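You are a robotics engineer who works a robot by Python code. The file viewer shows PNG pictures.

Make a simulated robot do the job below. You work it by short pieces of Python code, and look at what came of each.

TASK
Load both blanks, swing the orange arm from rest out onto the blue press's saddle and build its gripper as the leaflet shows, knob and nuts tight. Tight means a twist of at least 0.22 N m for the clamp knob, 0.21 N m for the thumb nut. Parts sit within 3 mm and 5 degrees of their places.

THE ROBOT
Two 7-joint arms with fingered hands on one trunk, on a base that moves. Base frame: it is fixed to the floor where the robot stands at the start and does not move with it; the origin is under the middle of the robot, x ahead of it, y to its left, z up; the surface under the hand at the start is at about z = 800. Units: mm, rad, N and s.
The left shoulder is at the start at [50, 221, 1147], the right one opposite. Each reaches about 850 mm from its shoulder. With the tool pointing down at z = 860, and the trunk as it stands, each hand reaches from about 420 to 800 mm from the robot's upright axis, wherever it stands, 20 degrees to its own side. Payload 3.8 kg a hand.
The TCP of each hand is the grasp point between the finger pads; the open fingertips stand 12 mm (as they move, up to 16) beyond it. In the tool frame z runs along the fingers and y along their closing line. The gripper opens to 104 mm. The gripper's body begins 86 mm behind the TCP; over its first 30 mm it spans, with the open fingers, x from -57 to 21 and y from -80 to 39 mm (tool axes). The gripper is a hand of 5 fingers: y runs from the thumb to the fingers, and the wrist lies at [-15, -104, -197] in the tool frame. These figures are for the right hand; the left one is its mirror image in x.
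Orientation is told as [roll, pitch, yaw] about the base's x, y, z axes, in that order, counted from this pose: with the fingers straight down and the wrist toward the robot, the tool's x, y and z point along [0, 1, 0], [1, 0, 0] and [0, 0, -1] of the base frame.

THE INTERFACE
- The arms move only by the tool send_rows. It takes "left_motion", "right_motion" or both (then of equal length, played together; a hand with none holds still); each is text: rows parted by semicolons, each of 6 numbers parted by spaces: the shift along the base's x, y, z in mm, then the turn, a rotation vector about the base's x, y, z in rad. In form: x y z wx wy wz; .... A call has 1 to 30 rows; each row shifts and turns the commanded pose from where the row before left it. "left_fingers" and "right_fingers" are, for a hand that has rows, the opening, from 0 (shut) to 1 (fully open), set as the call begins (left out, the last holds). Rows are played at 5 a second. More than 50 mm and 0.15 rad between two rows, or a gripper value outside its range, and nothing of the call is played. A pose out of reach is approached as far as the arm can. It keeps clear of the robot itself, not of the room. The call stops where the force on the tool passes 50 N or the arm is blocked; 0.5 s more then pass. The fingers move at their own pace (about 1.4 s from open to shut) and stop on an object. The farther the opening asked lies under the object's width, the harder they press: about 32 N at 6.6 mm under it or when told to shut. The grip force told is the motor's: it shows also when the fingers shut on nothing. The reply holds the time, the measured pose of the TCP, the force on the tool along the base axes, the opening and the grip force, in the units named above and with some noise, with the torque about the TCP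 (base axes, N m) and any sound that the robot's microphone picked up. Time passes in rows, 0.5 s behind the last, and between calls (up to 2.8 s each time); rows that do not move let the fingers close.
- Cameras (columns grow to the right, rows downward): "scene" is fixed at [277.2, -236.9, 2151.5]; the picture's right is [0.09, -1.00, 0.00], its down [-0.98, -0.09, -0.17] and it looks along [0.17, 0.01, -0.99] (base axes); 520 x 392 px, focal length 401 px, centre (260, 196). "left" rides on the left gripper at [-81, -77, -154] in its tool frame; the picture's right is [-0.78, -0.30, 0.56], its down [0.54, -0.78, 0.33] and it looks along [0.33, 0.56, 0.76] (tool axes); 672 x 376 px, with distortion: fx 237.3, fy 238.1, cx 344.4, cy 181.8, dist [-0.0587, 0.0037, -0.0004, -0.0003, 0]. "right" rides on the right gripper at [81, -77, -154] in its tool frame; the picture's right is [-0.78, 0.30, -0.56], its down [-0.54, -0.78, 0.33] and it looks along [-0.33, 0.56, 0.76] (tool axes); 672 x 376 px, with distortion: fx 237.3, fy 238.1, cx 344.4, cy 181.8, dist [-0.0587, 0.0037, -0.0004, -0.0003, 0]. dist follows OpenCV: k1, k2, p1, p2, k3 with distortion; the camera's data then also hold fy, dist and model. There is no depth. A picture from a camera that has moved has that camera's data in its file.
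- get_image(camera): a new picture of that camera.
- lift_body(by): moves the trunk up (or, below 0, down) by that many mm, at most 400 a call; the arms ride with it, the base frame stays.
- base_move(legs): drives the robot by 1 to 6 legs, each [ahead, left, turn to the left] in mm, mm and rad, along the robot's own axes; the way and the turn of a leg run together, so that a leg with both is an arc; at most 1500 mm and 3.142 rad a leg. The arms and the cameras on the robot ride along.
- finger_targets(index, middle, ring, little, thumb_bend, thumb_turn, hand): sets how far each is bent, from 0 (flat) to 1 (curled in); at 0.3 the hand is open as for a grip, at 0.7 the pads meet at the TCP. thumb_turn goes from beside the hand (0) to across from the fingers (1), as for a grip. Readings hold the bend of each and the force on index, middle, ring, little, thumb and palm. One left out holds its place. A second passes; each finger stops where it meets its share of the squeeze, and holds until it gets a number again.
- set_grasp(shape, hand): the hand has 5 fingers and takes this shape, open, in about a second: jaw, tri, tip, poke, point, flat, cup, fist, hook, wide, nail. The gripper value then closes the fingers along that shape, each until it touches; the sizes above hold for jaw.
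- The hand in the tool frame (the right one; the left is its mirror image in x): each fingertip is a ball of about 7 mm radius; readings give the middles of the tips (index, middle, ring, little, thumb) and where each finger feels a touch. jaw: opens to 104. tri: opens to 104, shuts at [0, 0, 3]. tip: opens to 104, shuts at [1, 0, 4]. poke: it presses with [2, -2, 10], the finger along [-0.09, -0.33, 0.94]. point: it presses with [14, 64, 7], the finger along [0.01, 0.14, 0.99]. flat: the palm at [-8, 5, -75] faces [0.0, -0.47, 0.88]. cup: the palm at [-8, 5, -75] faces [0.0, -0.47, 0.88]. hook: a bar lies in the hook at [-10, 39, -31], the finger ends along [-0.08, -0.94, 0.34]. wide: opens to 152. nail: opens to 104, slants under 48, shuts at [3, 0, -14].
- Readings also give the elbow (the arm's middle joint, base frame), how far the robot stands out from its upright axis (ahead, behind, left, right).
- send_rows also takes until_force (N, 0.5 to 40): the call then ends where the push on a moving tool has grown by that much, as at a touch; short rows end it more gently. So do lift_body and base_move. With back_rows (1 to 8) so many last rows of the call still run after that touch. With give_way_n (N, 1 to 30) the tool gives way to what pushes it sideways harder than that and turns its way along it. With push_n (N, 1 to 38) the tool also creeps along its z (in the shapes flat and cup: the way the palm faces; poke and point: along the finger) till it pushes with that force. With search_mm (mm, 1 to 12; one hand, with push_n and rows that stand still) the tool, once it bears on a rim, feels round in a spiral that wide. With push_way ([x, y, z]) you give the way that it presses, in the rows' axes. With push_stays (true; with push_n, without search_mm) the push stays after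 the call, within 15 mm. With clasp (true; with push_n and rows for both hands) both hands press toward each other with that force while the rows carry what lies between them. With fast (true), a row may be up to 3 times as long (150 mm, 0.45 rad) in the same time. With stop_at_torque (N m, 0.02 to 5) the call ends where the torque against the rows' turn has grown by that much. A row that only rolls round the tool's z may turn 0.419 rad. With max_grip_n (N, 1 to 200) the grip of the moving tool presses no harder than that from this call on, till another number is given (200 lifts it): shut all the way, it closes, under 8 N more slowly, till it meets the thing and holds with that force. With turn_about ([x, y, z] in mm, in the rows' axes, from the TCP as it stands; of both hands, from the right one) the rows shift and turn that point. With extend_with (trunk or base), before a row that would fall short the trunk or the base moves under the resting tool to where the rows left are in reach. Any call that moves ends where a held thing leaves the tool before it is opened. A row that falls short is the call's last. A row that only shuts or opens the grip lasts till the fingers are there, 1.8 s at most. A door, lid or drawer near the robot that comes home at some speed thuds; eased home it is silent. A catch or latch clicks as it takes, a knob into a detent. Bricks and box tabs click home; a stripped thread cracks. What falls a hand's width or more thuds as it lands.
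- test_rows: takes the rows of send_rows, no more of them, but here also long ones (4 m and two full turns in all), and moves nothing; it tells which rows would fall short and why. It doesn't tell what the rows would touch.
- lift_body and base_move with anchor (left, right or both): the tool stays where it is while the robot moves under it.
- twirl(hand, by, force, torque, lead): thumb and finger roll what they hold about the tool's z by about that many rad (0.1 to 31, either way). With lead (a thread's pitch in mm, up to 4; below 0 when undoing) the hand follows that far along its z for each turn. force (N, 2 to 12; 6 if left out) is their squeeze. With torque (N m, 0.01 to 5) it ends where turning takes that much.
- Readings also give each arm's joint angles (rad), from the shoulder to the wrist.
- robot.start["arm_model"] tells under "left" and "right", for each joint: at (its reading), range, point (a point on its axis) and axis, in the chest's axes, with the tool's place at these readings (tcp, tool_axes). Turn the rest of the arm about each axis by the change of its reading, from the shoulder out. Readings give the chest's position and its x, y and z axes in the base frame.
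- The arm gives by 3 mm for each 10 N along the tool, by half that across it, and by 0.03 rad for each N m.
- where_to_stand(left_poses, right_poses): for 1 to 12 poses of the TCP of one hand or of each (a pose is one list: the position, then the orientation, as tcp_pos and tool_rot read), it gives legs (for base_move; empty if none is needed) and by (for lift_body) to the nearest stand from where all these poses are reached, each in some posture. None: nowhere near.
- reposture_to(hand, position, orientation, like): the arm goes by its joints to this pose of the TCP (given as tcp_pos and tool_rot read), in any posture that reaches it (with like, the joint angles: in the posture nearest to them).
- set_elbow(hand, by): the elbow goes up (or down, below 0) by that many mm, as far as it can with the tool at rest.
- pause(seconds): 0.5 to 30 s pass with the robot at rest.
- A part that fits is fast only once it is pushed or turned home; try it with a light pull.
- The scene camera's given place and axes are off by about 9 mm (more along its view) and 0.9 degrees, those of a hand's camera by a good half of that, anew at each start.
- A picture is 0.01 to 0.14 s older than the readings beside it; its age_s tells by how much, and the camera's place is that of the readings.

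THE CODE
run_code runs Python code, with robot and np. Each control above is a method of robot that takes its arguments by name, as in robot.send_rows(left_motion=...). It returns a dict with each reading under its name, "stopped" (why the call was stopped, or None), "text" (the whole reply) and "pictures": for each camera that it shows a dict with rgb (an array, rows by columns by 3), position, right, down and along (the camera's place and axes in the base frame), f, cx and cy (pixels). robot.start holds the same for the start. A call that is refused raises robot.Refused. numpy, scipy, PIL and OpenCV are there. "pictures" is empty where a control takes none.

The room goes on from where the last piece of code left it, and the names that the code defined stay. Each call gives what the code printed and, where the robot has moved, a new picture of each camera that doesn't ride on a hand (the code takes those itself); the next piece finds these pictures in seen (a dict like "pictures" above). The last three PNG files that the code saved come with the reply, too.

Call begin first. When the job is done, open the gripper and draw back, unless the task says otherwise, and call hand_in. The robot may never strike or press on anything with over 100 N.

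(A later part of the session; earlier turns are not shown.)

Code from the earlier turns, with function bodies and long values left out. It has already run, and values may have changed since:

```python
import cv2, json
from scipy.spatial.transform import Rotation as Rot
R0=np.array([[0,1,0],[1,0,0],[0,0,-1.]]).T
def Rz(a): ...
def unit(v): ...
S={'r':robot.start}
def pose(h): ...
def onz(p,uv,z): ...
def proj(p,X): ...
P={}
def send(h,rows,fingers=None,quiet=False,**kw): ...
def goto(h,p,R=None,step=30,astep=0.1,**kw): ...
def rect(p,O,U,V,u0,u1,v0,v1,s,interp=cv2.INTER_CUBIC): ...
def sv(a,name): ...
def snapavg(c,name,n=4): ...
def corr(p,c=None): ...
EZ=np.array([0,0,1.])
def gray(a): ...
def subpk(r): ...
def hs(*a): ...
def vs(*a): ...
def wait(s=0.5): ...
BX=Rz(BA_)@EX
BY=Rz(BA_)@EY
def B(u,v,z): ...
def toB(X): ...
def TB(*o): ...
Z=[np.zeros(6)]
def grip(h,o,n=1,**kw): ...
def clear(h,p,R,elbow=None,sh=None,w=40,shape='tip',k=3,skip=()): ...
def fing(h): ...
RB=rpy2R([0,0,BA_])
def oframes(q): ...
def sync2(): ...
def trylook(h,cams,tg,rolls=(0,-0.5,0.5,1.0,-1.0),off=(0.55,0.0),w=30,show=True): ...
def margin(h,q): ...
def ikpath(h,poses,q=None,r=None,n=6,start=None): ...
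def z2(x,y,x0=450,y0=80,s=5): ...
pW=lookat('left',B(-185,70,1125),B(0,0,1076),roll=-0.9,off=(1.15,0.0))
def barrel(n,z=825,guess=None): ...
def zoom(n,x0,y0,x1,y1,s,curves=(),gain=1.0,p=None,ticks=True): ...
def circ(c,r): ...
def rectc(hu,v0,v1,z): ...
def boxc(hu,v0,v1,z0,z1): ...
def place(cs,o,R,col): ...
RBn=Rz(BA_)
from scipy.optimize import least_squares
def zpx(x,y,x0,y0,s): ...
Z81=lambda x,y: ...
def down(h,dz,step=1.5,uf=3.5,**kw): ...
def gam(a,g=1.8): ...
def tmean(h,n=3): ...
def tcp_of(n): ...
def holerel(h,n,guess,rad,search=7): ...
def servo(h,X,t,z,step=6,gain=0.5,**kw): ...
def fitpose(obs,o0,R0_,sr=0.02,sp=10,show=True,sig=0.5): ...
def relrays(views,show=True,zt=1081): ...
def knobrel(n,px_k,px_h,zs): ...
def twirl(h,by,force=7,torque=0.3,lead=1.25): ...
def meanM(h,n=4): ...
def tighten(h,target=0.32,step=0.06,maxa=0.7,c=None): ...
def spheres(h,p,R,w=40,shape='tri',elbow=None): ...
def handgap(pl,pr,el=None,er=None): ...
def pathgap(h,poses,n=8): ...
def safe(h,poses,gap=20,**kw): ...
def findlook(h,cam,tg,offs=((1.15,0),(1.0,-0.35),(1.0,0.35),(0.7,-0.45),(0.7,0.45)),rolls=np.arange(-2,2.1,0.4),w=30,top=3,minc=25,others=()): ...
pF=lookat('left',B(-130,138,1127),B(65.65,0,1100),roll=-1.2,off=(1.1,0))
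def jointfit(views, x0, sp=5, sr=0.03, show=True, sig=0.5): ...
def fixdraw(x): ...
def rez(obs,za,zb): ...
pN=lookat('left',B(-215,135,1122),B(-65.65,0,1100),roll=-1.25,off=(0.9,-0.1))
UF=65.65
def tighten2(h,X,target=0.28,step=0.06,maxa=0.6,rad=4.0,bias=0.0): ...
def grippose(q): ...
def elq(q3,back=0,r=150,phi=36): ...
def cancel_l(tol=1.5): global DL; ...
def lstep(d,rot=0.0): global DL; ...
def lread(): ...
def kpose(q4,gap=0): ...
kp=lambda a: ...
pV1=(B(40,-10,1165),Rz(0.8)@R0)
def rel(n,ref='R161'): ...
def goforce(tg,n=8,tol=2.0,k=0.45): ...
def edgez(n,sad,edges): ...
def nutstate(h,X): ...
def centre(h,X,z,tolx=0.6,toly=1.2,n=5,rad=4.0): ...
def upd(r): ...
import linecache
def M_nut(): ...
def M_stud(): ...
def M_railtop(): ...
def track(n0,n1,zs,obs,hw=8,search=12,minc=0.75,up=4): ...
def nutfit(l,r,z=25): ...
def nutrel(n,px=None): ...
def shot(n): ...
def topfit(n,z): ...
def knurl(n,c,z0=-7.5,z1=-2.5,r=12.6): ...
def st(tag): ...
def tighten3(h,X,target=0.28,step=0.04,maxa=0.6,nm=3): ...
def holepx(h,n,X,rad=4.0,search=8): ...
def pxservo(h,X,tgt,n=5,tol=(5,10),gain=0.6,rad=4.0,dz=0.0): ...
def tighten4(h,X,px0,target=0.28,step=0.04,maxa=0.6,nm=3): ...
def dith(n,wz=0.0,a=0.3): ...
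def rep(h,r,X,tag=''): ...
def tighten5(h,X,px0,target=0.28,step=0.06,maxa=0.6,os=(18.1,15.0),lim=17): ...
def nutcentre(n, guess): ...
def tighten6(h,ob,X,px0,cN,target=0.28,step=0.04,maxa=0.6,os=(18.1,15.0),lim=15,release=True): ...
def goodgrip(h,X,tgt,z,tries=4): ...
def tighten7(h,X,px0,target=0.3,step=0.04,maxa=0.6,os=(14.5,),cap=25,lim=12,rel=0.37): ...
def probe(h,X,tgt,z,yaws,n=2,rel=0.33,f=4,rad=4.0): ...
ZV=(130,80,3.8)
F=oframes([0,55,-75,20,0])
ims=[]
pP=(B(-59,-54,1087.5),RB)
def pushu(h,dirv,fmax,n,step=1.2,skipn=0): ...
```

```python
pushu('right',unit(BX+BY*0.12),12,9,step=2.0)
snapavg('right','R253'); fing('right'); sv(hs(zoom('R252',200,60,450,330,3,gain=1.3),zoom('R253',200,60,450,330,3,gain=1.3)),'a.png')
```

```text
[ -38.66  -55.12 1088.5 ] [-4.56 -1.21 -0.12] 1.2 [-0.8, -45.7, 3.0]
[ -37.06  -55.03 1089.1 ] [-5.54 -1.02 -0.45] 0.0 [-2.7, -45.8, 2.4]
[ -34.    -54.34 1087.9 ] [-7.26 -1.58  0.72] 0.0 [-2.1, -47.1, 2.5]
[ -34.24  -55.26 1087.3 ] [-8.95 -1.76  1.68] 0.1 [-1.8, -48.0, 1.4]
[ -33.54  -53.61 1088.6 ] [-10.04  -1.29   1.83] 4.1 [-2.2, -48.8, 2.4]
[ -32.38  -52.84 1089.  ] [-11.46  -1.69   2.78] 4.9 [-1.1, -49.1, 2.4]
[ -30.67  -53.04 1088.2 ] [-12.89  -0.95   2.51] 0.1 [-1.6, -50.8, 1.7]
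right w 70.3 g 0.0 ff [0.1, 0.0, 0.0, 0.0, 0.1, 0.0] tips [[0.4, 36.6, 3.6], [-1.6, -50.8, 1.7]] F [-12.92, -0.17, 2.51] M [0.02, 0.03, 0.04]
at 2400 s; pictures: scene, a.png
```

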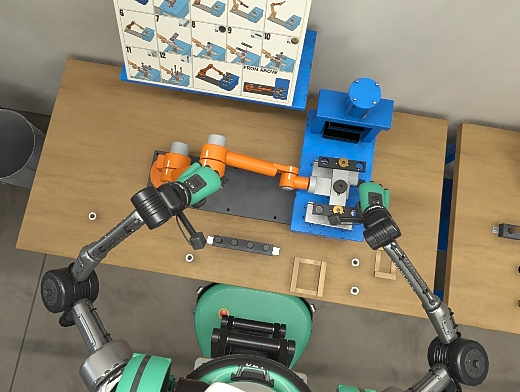

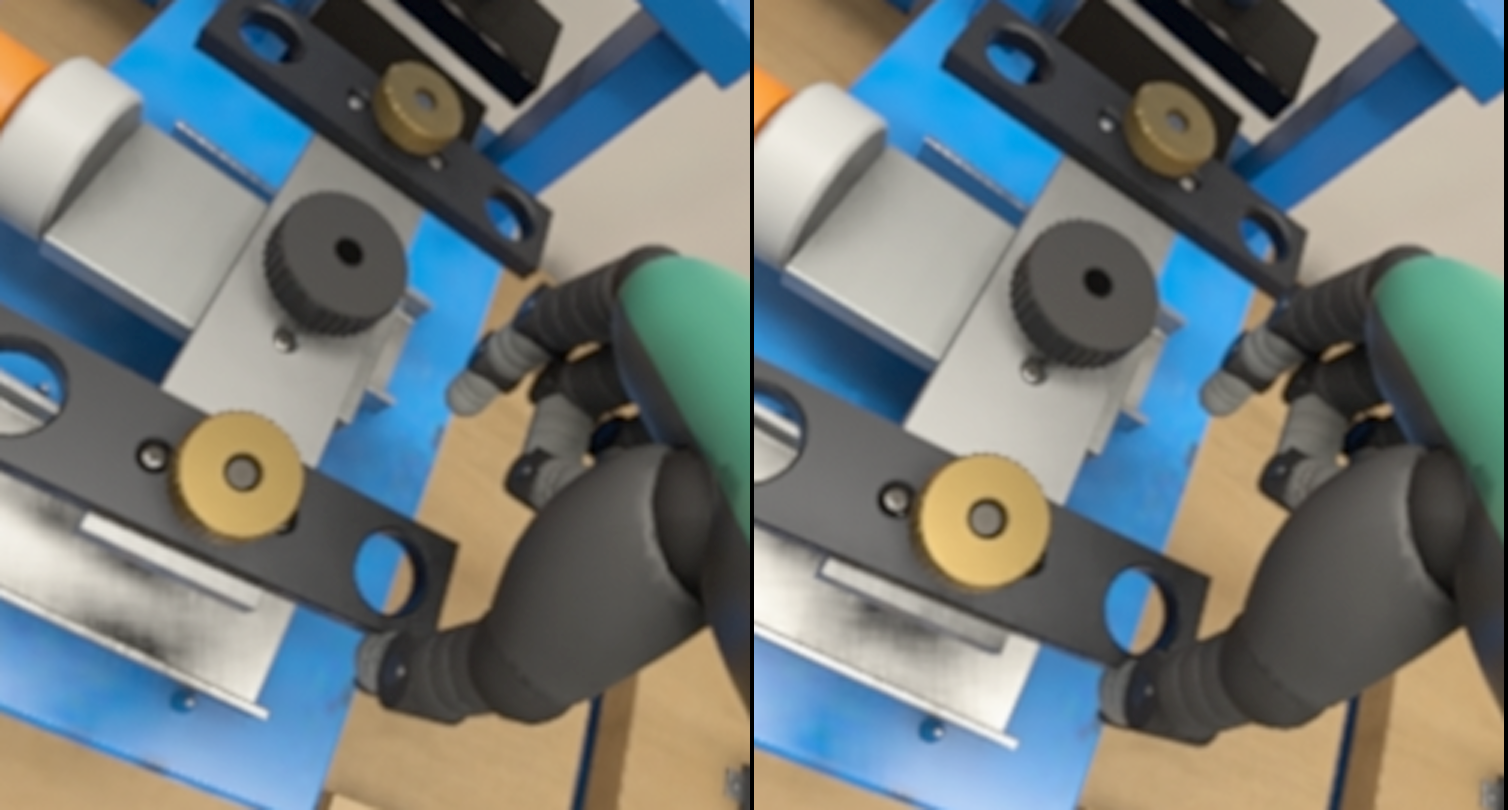

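```python
send('right',[np.r_[-BX*3,0,0,0]]*9,quiet=True); send('right',[np.r_[0,0,10,0,0,0]]*7,quiet=True)
grip('right',0.15,n=3)
safe('right',[(B(0,-30,1175),Rz(0.5)@R0),pV1],w=20,shape='tip')
snapavg('right','R254',6)
FIXP=[((-UF,47.5,8),(187,463)),((-UF,-47.5,8),(257,907)),((-UF,0,24.5),(221,668)),((0,0,24.5),(533,595)),((-18,0,0),(433,627)),((UF,47.5,8),(685,403)),((UF,0,24.5),(759,538)),((-UF+14.5,-64,8),(351,958)),((UF-14.5,-64,8),(748,785))]
PINP=[('pin8',(55,579)),('pin11',(102,904)),('pin9',(308,528)),('pin10',(366,815)),('pin0',(589,419)),('pin5',(544,750)),('bolt',(97,124))]
def fixmeas(n,ref='R249'):
    f=track(ref,n,ZV,FIXP,hw=9,search=10); b=dict(track(ref,n,ZV,PINP,hw=5,search=10,minc=0.7))
    p=corr(n); p0=corr(ref)
    # refine camera so that pins match the reference picture
    Q={k:onz(p0,zpx(*px,*ZV),810 if k=='bolt' else 979) for k,px in PINP if k in b}
    def cam(e):
        q=dict(p); q['position']=p['position']+e[:3]; Rr=Rot.from_rotvec(e[3:]).as_matrix()
        for k in('right','down','along'): q[k]=Rr@p[k]
        return q
    s=least_squares(lambda e:np.r_[np.concatenate([(proj(cam(e),Q[k])-zpx(*b[k],*ZV))/0.2 for k in Q]),e[:3]/1.2,e[3:]/0.004],np.zeros(6)); q=cam(s.x)
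    for l,px in f: print(l,'off nominal',(toB(onz(q,zpx(*px,*ZV),1080.5+l[2]))-l)[:2])
    print('cam',s.x[:3],s.x[3:]*1000)
fixmeas('R249'); fixmeas('R254'); fixmeas('R161')
sv(hs(zoom('R249',130,80,380,376,3.8,gain=1.2),zoom('R254',130,80,380,376,3.8,gain=1.2)),'b.png')
```

```text
hand gap (243, 'finger', 'cam')
right [ 505.5 -477.9 1175.1] elbow [154.4, -686.6, 1248.0] [(68, 'knob', 'finger'), (76, 'o_stud', 'finger')]
right [ 545.2 -460.2 1164.1] elbow [190.8, -653.0, 1249.5] [(58, 'nutF', 'finger'), (60, 'cyl', 'knuckle')]
(-65.65, 47.5, 8) off nominal [-0.72  3.3 ]
(-65.65, -47.5, 8) off nominal [-2.33  2.45]
(-65.65, 0, 24.5) off nominal [-1.46  3.2 ]
(0, 0, 24.5) off nominal [-1.6   2.04]
(-18, 0, 0) off nominal [-1.82  2.18]
(65.65, 47.5, 8) off nominal [-2.1  0.8]
(65.65, 0, 24.5) off nominal [-0.42  1.59]
(-51.150000000000006, -64, 8) off nominal [-1.88  2.14]
(51.150000000000006, -64, 8) off nominal [-1.43  1.46]
cam [ 0.  0. -0.] [ 0.  0. -0.]
(-65.65, 47.5, 8) off nominal [-1.26  2.61]
(-65.65, -47.5, 8) off nominal [3.41 2.62]
(-65.65, 0, 24.5) off nominal [0.21 1.78]
(0, 0, 24.5) off nominal [-0.37  2.5 ]
(-18, 0, 0) off nominal [-0.32  2.14]
(65.65, 47.5, 8) off nominal [-2.37  3.05]
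(65.65, 0, 24.5) off nominal [0.9 3.9]
(-51.150000000000006, -64, 8) off nominal [2.71 1.  ]
(51.150000000000006, -64, 8) off nominal [2.26 3.46]
cam [ 0.28  0.43 -0.75] [-1.5  -2.95 -3.22]
(-65.65, 47.5, 8) off nominal [-0.41  2.33]
(-65.65, -47.5, 8) off nominal [1.93 1.81]
(0, 0, 24.5) off nominal [0.19 0.6 ]
(-18, 0, 0) off nominal [0.12 0.74]
(65.65, 47.5, 8) off nominal [-0.54  2.38]
(-51.150000000000006, -64, 8) off nominal [ 1.36 -0.89]
(51.150000000000006, -64, 8) off nominal [1.41 2.07]
cam [0.38 0.21 0.5 ] [ 0.25 -0.84  0.28]
at 2412 s; pictures: scene, b.png
```

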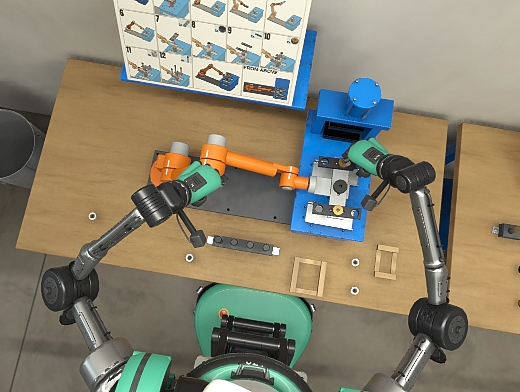

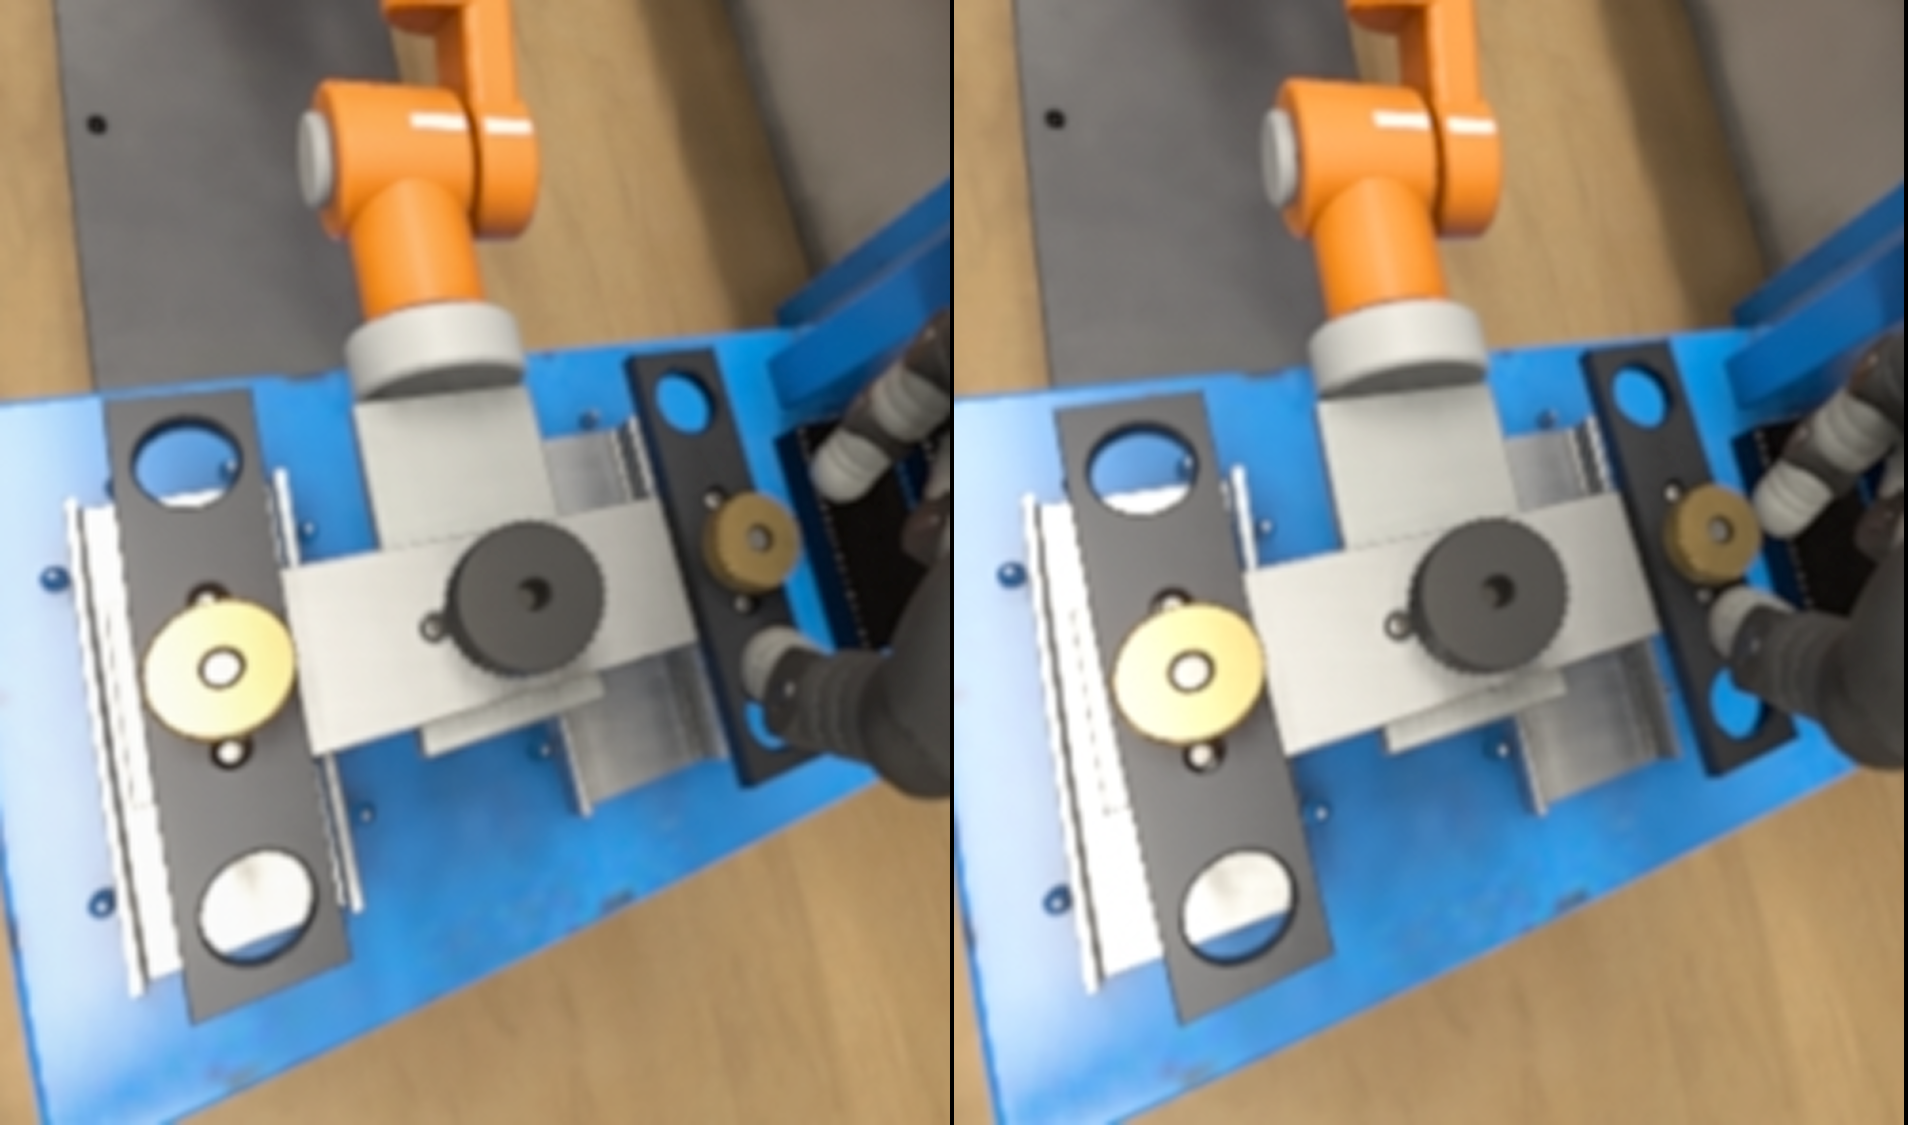

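```python
upd(robot.set_grasp(shape='poke',hand='right')); fing('right')
RK=Rz(1.35)@R0; tipo=np.array([2,-2,3.0])
def kp(v,z=1085.0): return B(UF,v,z)-RK@tipo,RK
path=[kp(82,1150),kp(82,1085)]
q,pts,mm=ikpath('right',path); print(mm,clear('right',*path[1],pts[3],pts[1],w=6,shape='tip',k=5))
print(handgap(pF,path[1]),handgap(pF,path[0]),handgap(pW,path[1]),handgap(pN,path[1]))
```

```text
right w 0.1 g 0.1 ff [0.0, 0.0, 0.0, 0.1, 0.0, 0.0] tips [[2.8, 4.4, 4.2]] F [0.3, 0.0, -0.1] M [-0.02, -0.01, 0.03]
0.5181837910826856 [(6, 'railF', 'thumb'), (29, 'o_wr', 'finger'), (38, 'o_fl', 'thumb'), (39, 'shelf', 'knuckle'), (39, 'xbar', 'thumb')]
(47, 'thumb', 'finger') (17, 'finger', 'finger') (61, 'finger', 'palm') (73, 'finger', 'palm')
at 2414 s; pictures: scene
```

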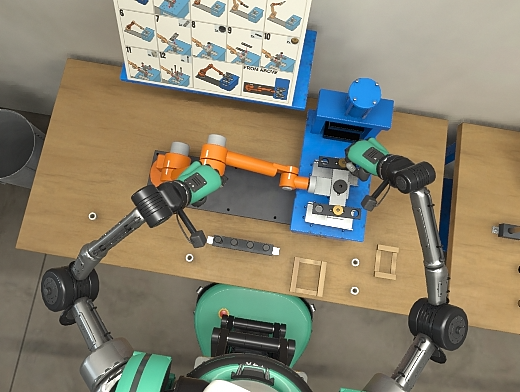

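```python
wait(1.0); fing('right'); tipo=np.array(S['r']['right_fingertips'][0]); print(S['r']['right_fingertips'])
safe('right',[(B(45,40,1170),Rz(1.1)@R0),kp(83,1150),kp(83,1110)],w=6,shape='tip',minc=10)
r=goto('right',*kp(81,1085),step=4,until_force=3,quiet=True); wait(0.6)
safe('left',[(pW[0]+np.array([-50,60,50]),pW[1]),pW],w=44,shape='tip',gap=25)
snapavg('left','L255',6); snapavg('right','R255')
sv(hs(zoom('L255',430,60,672,300,3.5,gain=1.3),zoom('R255',250,140,420,330,4.4,gain=1.4)),'a.png')
```

```text
right w 0.1 g 0.1 ff [0.1, 0.0, 0.1, 0.0, 0.0, 0.0] tips [[2.0, -0.2, 3.5]] F [0.16, 0.2, -0.03] M [-0.01, 0.0, 0.01]
[[2.0, -0.2, 3.5], [-8.8, -4.4, -47.1], [-25.2, -6.5, -54.8], [-37.5, -8.6, -62.5], [5.6, -3.0, -41.4]]
hand gap (205, 'finger', 'finger')
right [ 554.9 -411.9 1170.6] elbow [219.7, -603.8, 1265.5] [(53, 'cyl', 'knuckle'), (75, 'knob', 'thumb')]
right [ 578.6 -369.7 1152.4] elbow [252.7, -530.3, 1289.8] [(40, 'shelf', 'knuckle'), (54, 'cyl', 'palm')]
right [ 579.1 -370.2 1113.8] elbow [249.4, -531.2, 1272.6] [(31, 'railF', 'thumb'), (40, 'shelf', 'knuckle')]
hand gap (63, 'finger', 'palm')
left [ 452.3 -251.8 1218.8] elbow [121.3, 88.4, 1091.4] [(114, 'o_fore', 'thumb'), (122, 'o_el', 'thumb')]
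left [ 499.8 -308.5 1170. ] elbow [146.5, 30.4, 1085.7] [(43, 'o_wr', 'thumb'), (56, 'o_link', 'thumb')]
at 2426 s; pictures: scene, a.png
```

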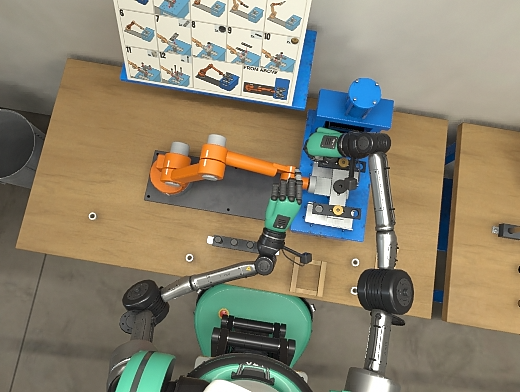

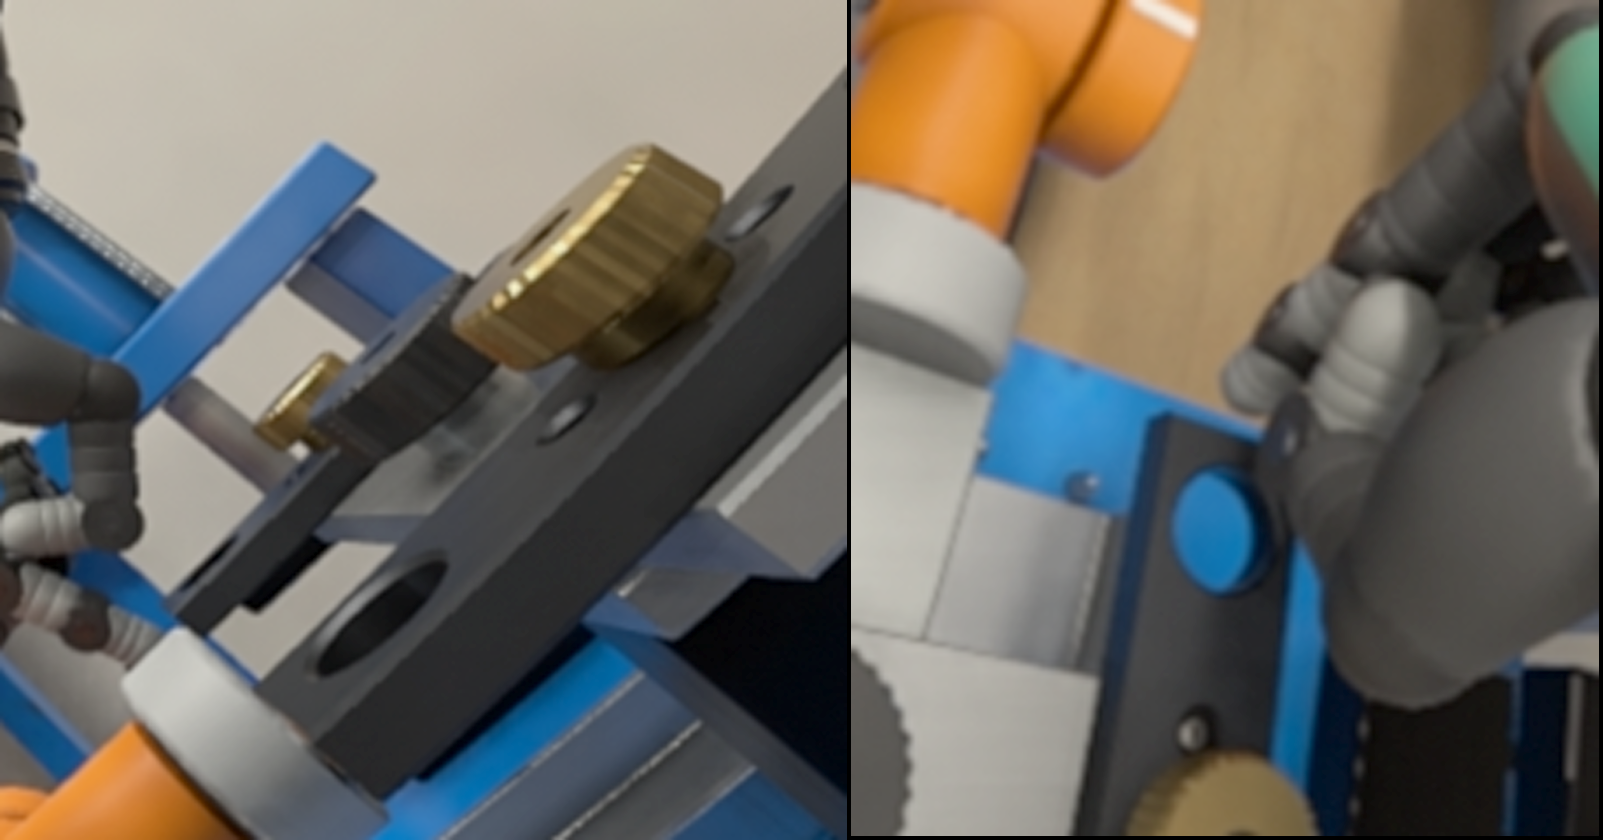

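```python
def trk(ref,n,box,s=8,up=4):
    x0,y0,x1,y1=box; a=cv2.resize(gray(P[ref]['rgb'])[y0:y1,x0:x1].astype(np.float32),None,fx=up,fy=up,interpolation=cv2.INTER_CUBIC); b=cv2.resize(gray(P[n]['rgb'])[y0-s:y1+s,x0-s:x1+s].astype(np.float32),None,fx=up,fy=up,interpolation=cv2.INTER_CUBIC)
    mx,dx,dy=subpk(cv2.matchTemplate(b,a,cv2.TM_CCOEFF_NORMED)); return np.array([dx,dy])/up
p=corr('L255'); Jn=proj(p,B(-UF,1,1100))-proj(p,B(-UF,0,1100)); Jf=proj(p,B(UF,1,1100))-proj(p,B(UF,0,1100)); print(Jn,Jf)
def dv():
    snapavg('left','tmpL',4); bg=trk('L255','tmpL',(505,95,545,135)); bg2=trk('L255','tmpL',(590,250,640,290))
    n=trk('L255','tmpL',(580,98,640,150))-(bg+bg2)/2; f=trk('L255','tmpL',(500,157,522,190))-bg
    return round(n@Jn/(Jn@Jn),2),round(f@Jf/(Jf@Jf),2),bg.round(1)
for i in range(22):
    r=send('right',[np.r_[-BY*(1.5 if i<5 else 1.0),0,0,0]],quiet=True); r=wait(0.5); F_=RBn.T@r['right_mean force']; d=dv(); print(toB(pose('right')[0]),F_,d)
    if np.linalg.norm(F_)>13 or d[0]-d[1]>1.6: break
```

```text
[-1.77  1.77] [-0.82  0.8 ]
[  68.58   79.06 1088.4 ] [-0.47 -0.14 -0.14] (np.float64(-0.09), np.float64(-0.2), array([-0.3,  0. ], dtype=float32))
[  68.7    76.97 1089.7 ] [-0.1   0.08  0.01] (np.float64(-0.1), np.float64(-0.2), array([-0.4, -0. ], dtype=float32))
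[  68.4    77.05 1089.  ] [0.24 0.25 0.2 ] (np.float64(-0.02), np.float64(-0.22), array([-0.4,  0. ], dtype=float32))
[  68.52   73.35 1086.7 ] [-0.39  0.29 -0.5 ] (np.float64(1.38), np.float64(-1.45), array([-0.4,  0. ], dtype=float32))
at 2430 s; pictures: scene
```

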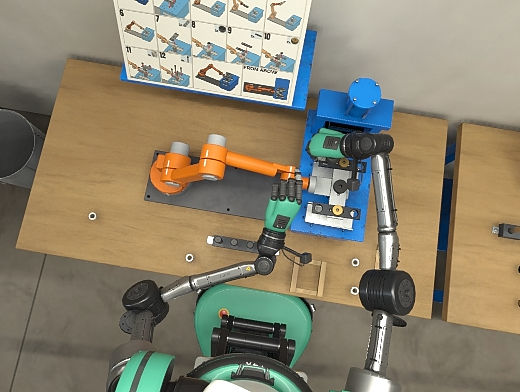

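```python
send('right',[np.r_[BY*3,0,0,0]]*3,quiet=True); send('right',[np.r_[0,0,10,0,0,0]]*6,quiet=True)
safe('right',[(B(30,20,1170),Rz(1.0)@R0)],w=10,shape='tip')
upd(robot.set_grasp(shape='tip',hand='right')); grip('right',0.46,n=5)
RT=Rz(0.9)@R0
safe('right',[(B(0,1,1140),RT)],w=48,shape='tip')
mx,X,px=holepx('right','R256',B(0,1,1105)); t=pose('right')[0]; print(mx,toB(X),t)
print(clear('right',B(0,1,1102),RT,w=48,skip=('knob','o_stud')),handgap(pose('left'),(B(0,1,1102),RT)),handgap(pose('left'),(B(0,1,1102),Rz(0.1)@R0)))
send('right',[np.r_[(X-t)[:2]*0.7/8,(1103-t[2])/8,0,0,0]]*8,quiet=True,until_force=3); wait(0.5)
p=corr('R256'); t0,R0_=pose('right')
mx,X,px=holepx('right','R257',X); print(mx,px,pose('right')[1].T@(X-pose('right')[0])); snapavg('left','L257')
sv(hs(zoom('L257',430,40,672,280,3.5,gain=1.5),zoom('R257',280,150,420,310,5,gain=1.6)),'a.png')
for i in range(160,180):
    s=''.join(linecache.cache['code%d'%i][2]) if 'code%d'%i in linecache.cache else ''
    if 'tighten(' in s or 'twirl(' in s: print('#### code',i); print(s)
```

```text
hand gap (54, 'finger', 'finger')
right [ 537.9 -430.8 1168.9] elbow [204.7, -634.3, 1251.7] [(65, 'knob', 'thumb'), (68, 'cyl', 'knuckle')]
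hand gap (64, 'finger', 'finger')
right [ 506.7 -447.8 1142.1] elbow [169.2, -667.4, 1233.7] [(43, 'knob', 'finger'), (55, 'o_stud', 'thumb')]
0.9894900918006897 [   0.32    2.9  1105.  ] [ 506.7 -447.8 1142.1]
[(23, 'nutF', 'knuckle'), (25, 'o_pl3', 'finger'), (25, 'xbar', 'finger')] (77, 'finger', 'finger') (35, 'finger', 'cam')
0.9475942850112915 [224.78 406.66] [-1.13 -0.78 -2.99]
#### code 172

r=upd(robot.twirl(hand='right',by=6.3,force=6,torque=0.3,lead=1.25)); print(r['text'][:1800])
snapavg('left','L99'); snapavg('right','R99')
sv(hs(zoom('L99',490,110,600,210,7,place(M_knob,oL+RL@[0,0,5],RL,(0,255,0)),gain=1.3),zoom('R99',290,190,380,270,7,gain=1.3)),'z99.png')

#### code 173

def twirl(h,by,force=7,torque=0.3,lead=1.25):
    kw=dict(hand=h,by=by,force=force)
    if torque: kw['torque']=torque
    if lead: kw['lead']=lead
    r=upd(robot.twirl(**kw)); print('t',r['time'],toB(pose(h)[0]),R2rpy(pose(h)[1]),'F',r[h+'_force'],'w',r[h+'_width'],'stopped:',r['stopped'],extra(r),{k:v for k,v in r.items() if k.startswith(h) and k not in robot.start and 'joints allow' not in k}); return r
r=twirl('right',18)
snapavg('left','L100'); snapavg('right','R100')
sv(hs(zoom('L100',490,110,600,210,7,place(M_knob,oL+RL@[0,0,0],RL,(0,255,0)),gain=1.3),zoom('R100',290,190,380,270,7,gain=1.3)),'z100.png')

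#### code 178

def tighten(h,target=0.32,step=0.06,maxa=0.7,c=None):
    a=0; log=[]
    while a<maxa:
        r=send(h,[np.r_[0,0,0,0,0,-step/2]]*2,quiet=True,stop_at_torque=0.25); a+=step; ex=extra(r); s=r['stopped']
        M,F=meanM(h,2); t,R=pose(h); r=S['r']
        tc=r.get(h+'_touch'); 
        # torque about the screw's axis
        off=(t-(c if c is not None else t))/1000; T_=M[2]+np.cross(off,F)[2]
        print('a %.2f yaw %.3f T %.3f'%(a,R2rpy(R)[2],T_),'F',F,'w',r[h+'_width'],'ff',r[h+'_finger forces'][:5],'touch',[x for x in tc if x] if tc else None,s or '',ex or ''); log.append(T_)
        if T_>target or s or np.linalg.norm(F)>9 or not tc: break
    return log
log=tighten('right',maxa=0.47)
at 2444 s; pictures: scene, a.png
```

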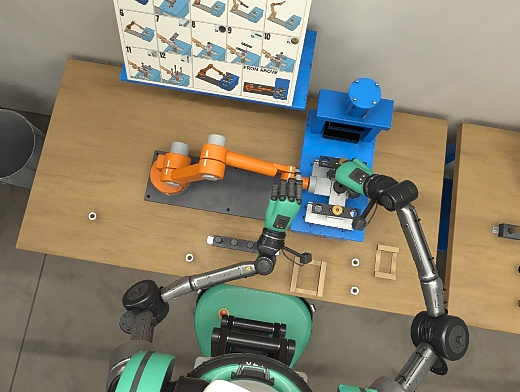

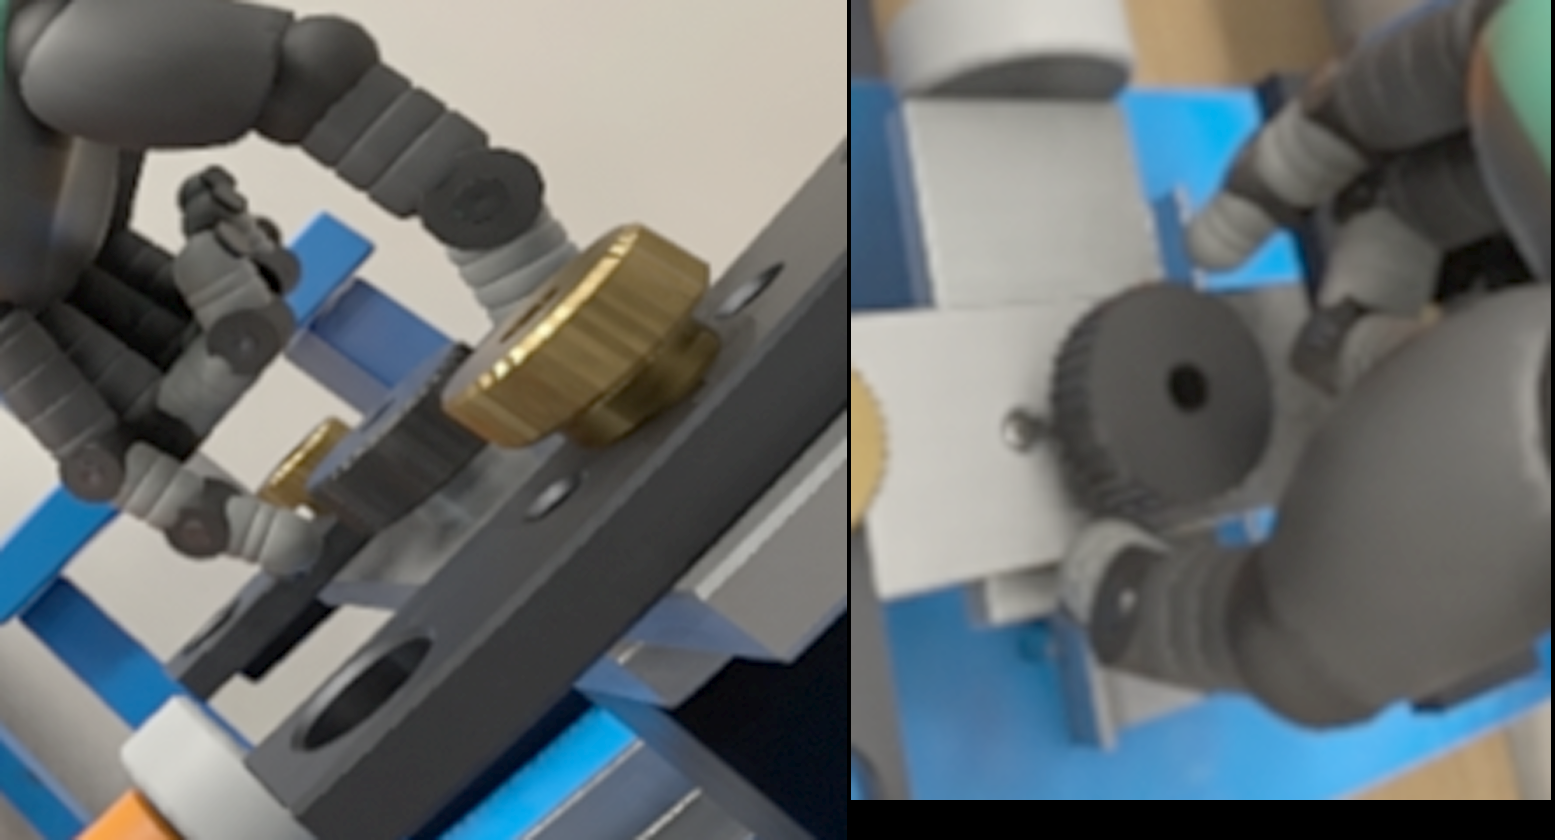

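```python
out,X=probe('right',X,(225,399),1102.5,[0.95,0.85,0.75,0.65,0.55],rel=0.43)
print('centre',[round(a+b,2) for a,b in out])
```

```text
yaw 0.94 phi [-0.2  -0.15  0.15 -0.05] mean -0.06 w [36.5 37.2] [224. 399.] 2.9
yaw 0.85 phi [ 0.05 -0.18 -0.02  0.09] mean -0.02 w [37.3 36.8] [224. 401.] 4.0
yaw 0.75 phi [0.02 0.25 0.12 0.12] mean 0.13 w [37.2 37.6] [225. 400.] 3.8
yaw 0.66 phi [ 0.14  0.32 -0.17  0.17] mean 0.12 w [38.  38.3] [224. 398.] 3.9
yaw 0.54 phi [-0.2  -0.05 -0.05 -0.12] mean -0.10 w [37.6 37.9] [221. 398.] 4.4
centre [np.float64(0.89), np.float64(0.83), np.float64(0.88), np.float64(0.77), np.float64(0.45)]
at 2485 s; pictures: scene
```

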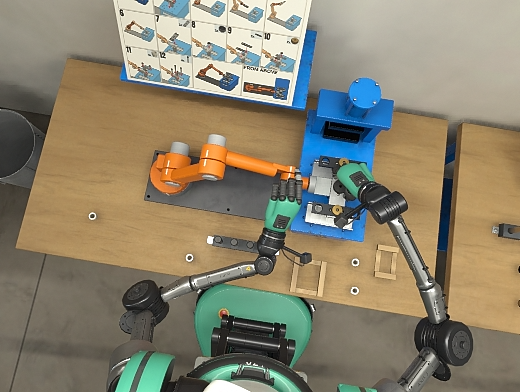

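```python
out,X=probe('right',X,(225,399),1102.5,[0.88],n=1,rel=0.43)
X=pxservo('right',X,(225,399),gain=0.6,tol=(3,4),n=3)
good=True; ps=[]
for o in (35,31.6,28.4):
    r=send('right',Z*3,fingers=o/104,quiet=True,max_grip_n=22); mx,px=rep('right',r,X,o); ps.append(px); print('   ',r.get('right_touch'))
    if abs(px[0]-ps[0][0])>6: good=False; send('right',Z*3,fingers=0.44,quiet=True); break
if good: log=tighten7('right',X,px[0],target=0.29,os=(25.3,),cap=22,maxa=0.5,rel=0.45,step=0.03)
```

```text
yaw 0.88 phi [ 0.09 -0.09] mean 0.00 w [37.3] [224. 398.] 4.2
0.96 [224.94 397.39] move [0.06 0.21] [ 507.  -446.2 1102. ]
35 yaw 0.876 px [224. 400.] (0.97) t [507.2, -445.8, 1102.2] F [1.1, 0.3, 0.8] M [0.02, 0.0, 0.02] w 33.6 ff [2.3, 1.7] tipx [0.1, 0.5] 
    [[0.4, 17.6, 3.4], None, None, None, [-0.5, -19.6, 3.4]]
31.6 yaw 0.876 px [224. 401.] (0.97) t [507.1, -445.8, 1102.1] F [0.8, -0.1, -0.4] M [0.01, -0.01, 0.05] w 32.3 ff [7.7, 6.6] tipx [0.3, 0.2] 
    [[0.0, 17.7, 3.7], None, None, None, [-0.1, -18.5, 3.2]]
28.4 yaw 0.876 px [223. 400.] (0.96) t [507.3, -445.9, 1102.0] F [-0.6, 1.1, 1.2] M [0.02, 0.02, 0.01] w 31.8 ff [10.8, 10.2] tipx [0.3, 0.0] 
    [[0.5, 17.9, 4.1], None, None, None, [0.1, -18.7, 2.5]]
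25.3 yaw 0.876 px [223. 397.] (0.96) t [507.2, -446.3, 1102.0] F [1.0, 0.4, 0.6] M [-0.01, 0.01, 0.06] w 29.9 ff [21.0, 20.1] tipx [3.9, -0.5] 
a 0.03 yaw 0.849 px [222. 397.] (0.96) t [507.3, -446.4, 1102.0] F [0.6, 0.2, 0.5] M [0.0, 0.02, 0.14] w 29.9 ff [21.0, 20.3] tipx [4.6, -0.5] 
a 0.06 yaw 0.829 px [221. 396.] (0.97) t [506.9, -445.8, 1101.5] F [1.8, -0.5, 1.1] M [0.02, -0.02, 0.24] w 30.1 ff [22.1, 21.2] tipx [5.0, -0.6] 
a 0.09 yaw 0.796 px [210. 391.] (0.97) t [508.4, -447.7, 1101.5] F [-0.3, 0.4, 2.3] M [0.01, 0.0, 0.25] w 29.2 ff [17.5, 18.4] tipx [1.7, 6.3] 
GUARD
at 2500 s; pictures: scene
```

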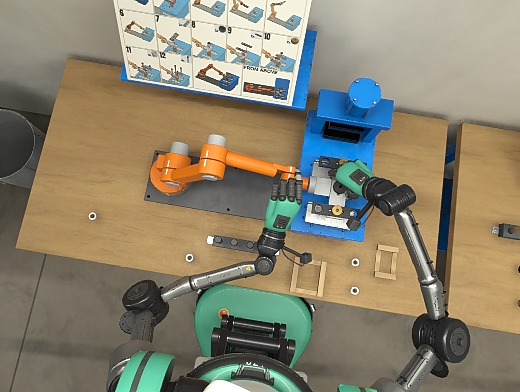

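```python
out,X=probe('right',X,(227,401),1102.5,[0.92],n=2,rel=0.43)
X=pxservo('right',X,(227,401),gain=0.6,tol=(3,4),n=3)
good=True; ps=[]
for o in (35,31.6,28.4):
    r=send('right',Z*3,fingers=o/104,quiet=True,max_grip_n=20); mx,px=rep('right',r,X,o); ps.append(px)
    if abs(px[0]-ps[0][0])>6: good=False; send('right',Z*3,fingers=0.44,quiet=True); break
if good: log=tighten7('right',X,px[0],target=0.3,os=(25.3,),cap=20,maxa=0.5,rel=0.45,step=0.03,lim=14)
```

```text
yaw 0.92 phi [-0.18 -0.08 -0.12 -0.29] mean -0.17 w [37.1 37.5] [230. 397.] 4.2
0.95 [229.74 398.11] move [0.56 0.3 ] [ 505.  -445.4 1102.1]
35 yaw 0.920 px [229. 398.] (0.97) t [505.0, -445.5, 1102.1] F [0.1, 0.1, 0.5] M [0.01, 0.01, -0.04] w 34.8 ff [3.3, 3.3] tipx [-0.8, -0.5] 
31.6 yaw 0.920 px [230. 398.] (0.97) t [505.0, -445.4, 1102.1] F [0.0, -0.3, 1.5] M [-0.01, 0.0, -0.01] w 33.0 ff [4.5, 5.0] tipx [-0.8, -0.5] 
28.4 yaw 0.917 px [227. 397.] (0.96) t [505.3, -445.7, 1102.2] F [1.1, 0.2, 0.1] M [-0.01, 0.0, -0.06] w 31.1 ff [14.3, 14.1] tipx [0.9, 1.0] 
25.3 yaw 0.918 px [230. 398.] (0.97) t [504.8, -445.4, 1102.3] F [-0.1, 0.8, 0.0] M [0.03, 0.03, -0.06] w 29.5 ff [18.5, 18.7] tipx [-0.7, -0.5] 
a 0.03 yaw 0.891 px [230. 399.] (0.97) t [504.7, -445.3, 1102.2] F [-0.3, -0.1, 0.9] M [-0.04, 0.02, -0.04] w 29.5 ff [18.4, 18.9] tipx [-0.7, -0.5] 
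a 0.06 yaw 0.859 px [233. 400.] (0.97) t [504.4, -445.1, 1102.2] F [-1.3, -0.4, -0.1] M [-0.03, 0.01, -0.02] w 29.5 ff [18.6, 18.8] tipx [-0.7, -0.3] 
a 0.09 yaw 0.833 px [233. 401.] (0.97) t [504.4, -445.1, 1102.1] F [-1.5, 0.1, 0.4] M [-0.01, 0.0, -0.02] w 29.6 ff [19.4, 20.0] tipx [-0.7, -1.9] 
a 0.12 yaw 0.804 px [235. 401.] (0.97) t [505.0, -447.1, 1103.0] F [-0.5, 0.1, 0.7] M [-0.01, 0.03, 0.02] w 28.8 ff [19.0, 19.4] tipx [0.7, -1.9] 
a 0.15 yaw 0.776 px [234. 403.] (0.98) t [505.3, -447.0, 1103.2] F [-2.0, 0.8, 0.2] M [-0.01, 0.01, 0.17] w 28.8 ff [17.3, 17.7] tipx [-0.5, -2.0] 
a 0.18 yaw 0.744 px [235. 403.] (0.97) t [505.2, -447.0, 1103.0] F [-0.4, 1.8, 0.5] M [0.0, 0.05, 0.24] w 28.8 ff [18.3, 17.3] tipx [-0.5, -2.7] 
a 0.21 yaw 0.720 px [231. 401.] (0.97) t [505.1, -445.3, 1102.6] F [-0.6, 0.4, 0.4] M [0.0, 0.02, 0.27] w 28.8 ff [17.9, 17.7] tipx [-0.5, -2.4] 
a 0.24 yaw 0.685 px [231. 401.] (0.97) t [505.3, -445.4, 1102.5] F [1.0, -0.7, 1.3] M [0.03, 0.01, 0.34] w 28.8 ff [17.4, 17.7] tipx [0.7, -1.8] 
a 0.27 yaw 0.664 px [230. 400.] (0.97) t [505.4, -445.4, 1102.8] F [0.3, -0.8, -0.2] M [0.02, 0.01, 0.35] w 28.2 ff [18.2, 18.6] tipx [-1.9, -2.2]
at 2520 s; pictures: scene
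```

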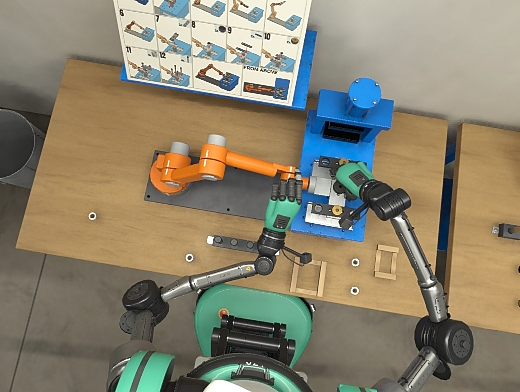

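```python
send('right',[np.r_[0,0,10,0,0,0]]*6,quiet=True,until_force=4)
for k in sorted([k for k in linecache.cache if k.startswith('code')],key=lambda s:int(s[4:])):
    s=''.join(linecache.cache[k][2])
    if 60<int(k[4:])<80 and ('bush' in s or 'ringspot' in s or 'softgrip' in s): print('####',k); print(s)
```

```text
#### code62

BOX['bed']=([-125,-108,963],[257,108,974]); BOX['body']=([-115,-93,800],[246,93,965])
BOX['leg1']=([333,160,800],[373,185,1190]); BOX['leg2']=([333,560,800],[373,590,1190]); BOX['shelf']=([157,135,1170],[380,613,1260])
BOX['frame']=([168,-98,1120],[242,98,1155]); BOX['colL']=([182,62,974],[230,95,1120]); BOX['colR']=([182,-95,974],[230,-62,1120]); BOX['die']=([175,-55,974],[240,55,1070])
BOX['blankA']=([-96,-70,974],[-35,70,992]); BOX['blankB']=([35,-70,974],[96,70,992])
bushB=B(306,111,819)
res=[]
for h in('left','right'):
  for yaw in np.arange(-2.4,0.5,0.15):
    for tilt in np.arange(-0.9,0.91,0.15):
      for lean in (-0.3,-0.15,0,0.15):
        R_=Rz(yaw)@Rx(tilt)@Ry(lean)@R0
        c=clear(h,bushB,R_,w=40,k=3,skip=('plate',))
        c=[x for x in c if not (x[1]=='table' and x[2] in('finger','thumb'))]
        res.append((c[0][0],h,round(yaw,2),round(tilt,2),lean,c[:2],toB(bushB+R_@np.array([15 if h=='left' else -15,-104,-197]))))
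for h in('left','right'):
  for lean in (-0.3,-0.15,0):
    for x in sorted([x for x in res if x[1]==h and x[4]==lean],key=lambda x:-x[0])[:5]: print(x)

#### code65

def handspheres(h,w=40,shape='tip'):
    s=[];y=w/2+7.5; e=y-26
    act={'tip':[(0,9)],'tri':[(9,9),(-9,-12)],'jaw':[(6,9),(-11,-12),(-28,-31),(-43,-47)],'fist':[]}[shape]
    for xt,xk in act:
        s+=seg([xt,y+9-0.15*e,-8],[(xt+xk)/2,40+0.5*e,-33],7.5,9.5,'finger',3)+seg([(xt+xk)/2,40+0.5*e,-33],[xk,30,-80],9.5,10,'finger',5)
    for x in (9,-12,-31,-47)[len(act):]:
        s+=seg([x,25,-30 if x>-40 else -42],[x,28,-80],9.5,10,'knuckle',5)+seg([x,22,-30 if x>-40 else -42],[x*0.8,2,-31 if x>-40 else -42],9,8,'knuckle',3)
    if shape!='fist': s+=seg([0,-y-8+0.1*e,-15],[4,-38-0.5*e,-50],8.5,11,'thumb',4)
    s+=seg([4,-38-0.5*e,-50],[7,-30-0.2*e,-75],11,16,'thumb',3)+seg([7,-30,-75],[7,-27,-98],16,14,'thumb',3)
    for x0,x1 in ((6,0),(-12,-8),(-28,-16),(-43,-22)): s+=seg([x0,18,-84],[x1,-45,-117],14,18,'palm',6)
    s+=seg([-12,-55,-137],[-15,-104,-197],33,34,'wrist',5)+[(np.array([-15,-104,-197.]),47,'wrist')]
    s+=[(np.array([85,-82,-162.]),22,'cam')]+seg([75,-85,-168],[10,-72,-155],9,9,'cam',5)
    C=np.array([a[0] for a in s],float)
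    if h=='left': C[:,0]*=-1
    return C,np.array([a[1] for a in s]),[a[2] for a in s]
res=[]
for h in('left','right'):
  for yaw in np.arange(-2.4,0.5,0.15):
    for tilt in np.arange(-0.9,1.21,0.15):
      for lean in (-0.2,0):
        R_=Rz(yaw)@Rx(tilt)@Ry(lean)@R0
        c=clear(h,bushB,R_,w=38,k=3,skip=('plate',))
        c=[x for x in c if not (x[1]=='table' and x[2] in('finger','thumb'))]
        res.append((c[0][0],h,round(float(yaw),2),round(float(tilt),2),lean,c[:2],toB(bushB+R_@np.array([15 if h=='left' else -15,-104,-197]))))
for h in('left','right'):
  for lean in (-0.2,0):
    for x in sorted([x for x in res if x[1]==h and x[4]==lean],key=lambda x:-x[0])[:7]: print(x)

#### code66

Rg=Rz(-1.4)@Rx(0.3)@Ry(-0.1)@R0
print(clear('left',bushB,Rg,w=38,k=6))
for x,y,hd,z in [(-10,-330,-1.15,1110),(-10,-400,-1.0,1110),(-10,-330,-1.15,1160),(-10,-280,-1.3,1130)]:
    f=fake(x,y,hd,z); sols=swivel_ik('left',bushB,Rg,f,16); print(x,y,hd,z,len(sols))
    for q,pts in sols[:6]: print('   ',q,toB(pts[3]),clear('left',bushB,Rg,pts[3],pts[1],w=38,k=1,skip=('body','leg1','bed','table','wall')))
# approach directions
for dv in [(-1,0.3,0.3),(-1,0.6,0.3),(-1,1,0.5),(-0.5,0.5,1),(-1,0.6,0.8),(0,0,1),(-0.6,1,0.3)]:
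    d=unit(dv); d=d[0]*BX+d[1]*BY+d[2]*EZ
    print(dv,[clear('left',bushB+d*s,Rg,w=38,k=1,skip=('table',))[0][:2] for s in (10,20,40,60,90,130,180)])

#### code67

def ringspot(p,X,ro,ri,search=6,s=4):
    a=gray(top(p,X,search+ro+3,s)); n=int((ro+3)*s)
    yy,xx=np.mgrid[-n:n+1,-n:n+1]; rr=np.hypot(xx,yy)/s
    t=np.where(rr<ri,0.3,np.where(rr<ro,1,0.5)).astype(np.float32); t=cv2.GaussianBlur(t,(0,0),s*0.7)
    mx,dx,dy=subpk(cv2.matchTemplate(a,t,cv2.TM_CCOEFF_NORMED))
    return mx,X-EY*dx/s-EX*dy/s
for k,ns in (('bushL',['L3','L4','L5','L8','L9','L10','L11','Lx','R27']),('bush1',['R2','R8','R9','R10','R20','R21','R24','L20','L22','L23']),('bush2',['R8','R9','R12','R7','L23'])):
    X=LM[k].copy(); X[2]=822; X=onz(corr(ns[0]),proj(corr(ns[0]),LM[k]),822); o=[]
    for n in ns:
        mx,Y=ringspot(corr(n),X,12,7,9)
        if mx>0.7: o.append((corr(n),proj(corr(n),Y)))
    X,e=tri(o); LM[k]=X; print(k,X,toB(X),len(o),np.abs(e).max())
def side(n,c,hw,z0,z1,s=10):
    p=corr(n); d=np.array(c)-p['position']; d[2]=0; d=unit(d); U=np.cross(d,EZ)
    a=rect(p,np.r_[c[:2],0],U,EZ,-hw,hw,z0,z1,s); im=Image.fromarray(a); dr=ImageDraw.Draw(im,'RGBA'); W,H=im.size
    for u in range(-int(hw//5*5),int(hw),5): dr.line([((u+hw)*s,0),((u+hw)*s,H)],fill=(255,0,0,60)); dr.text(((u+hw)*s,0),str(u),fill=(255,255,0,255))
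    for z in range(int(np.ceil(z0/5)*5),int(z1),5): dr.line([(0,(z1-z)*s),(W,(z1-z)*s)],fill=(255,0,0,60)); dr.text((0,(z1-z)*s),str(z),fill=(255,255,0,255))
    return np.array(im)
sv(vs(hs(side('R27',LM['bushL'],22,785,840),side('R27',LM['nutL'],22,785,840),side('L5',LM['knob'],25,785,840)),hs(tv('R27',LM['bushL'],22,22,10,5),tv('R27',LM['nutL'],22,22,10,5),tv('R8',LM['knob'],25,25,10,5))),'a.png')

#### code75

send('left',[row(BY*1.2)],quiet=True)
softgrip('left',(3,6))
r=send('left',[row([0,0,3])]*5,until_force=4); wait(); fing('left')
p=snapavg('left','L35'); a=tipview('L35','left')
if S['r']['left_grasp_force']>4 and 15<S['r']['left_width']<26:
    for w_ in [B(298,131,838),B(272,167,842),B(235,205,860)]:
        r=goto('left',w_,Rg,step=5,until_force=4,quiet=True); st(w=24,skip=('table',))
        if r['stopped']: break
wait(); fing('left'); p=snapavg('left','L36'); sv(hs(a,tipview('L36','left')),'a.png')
at 2523 s; pictures: scene
```

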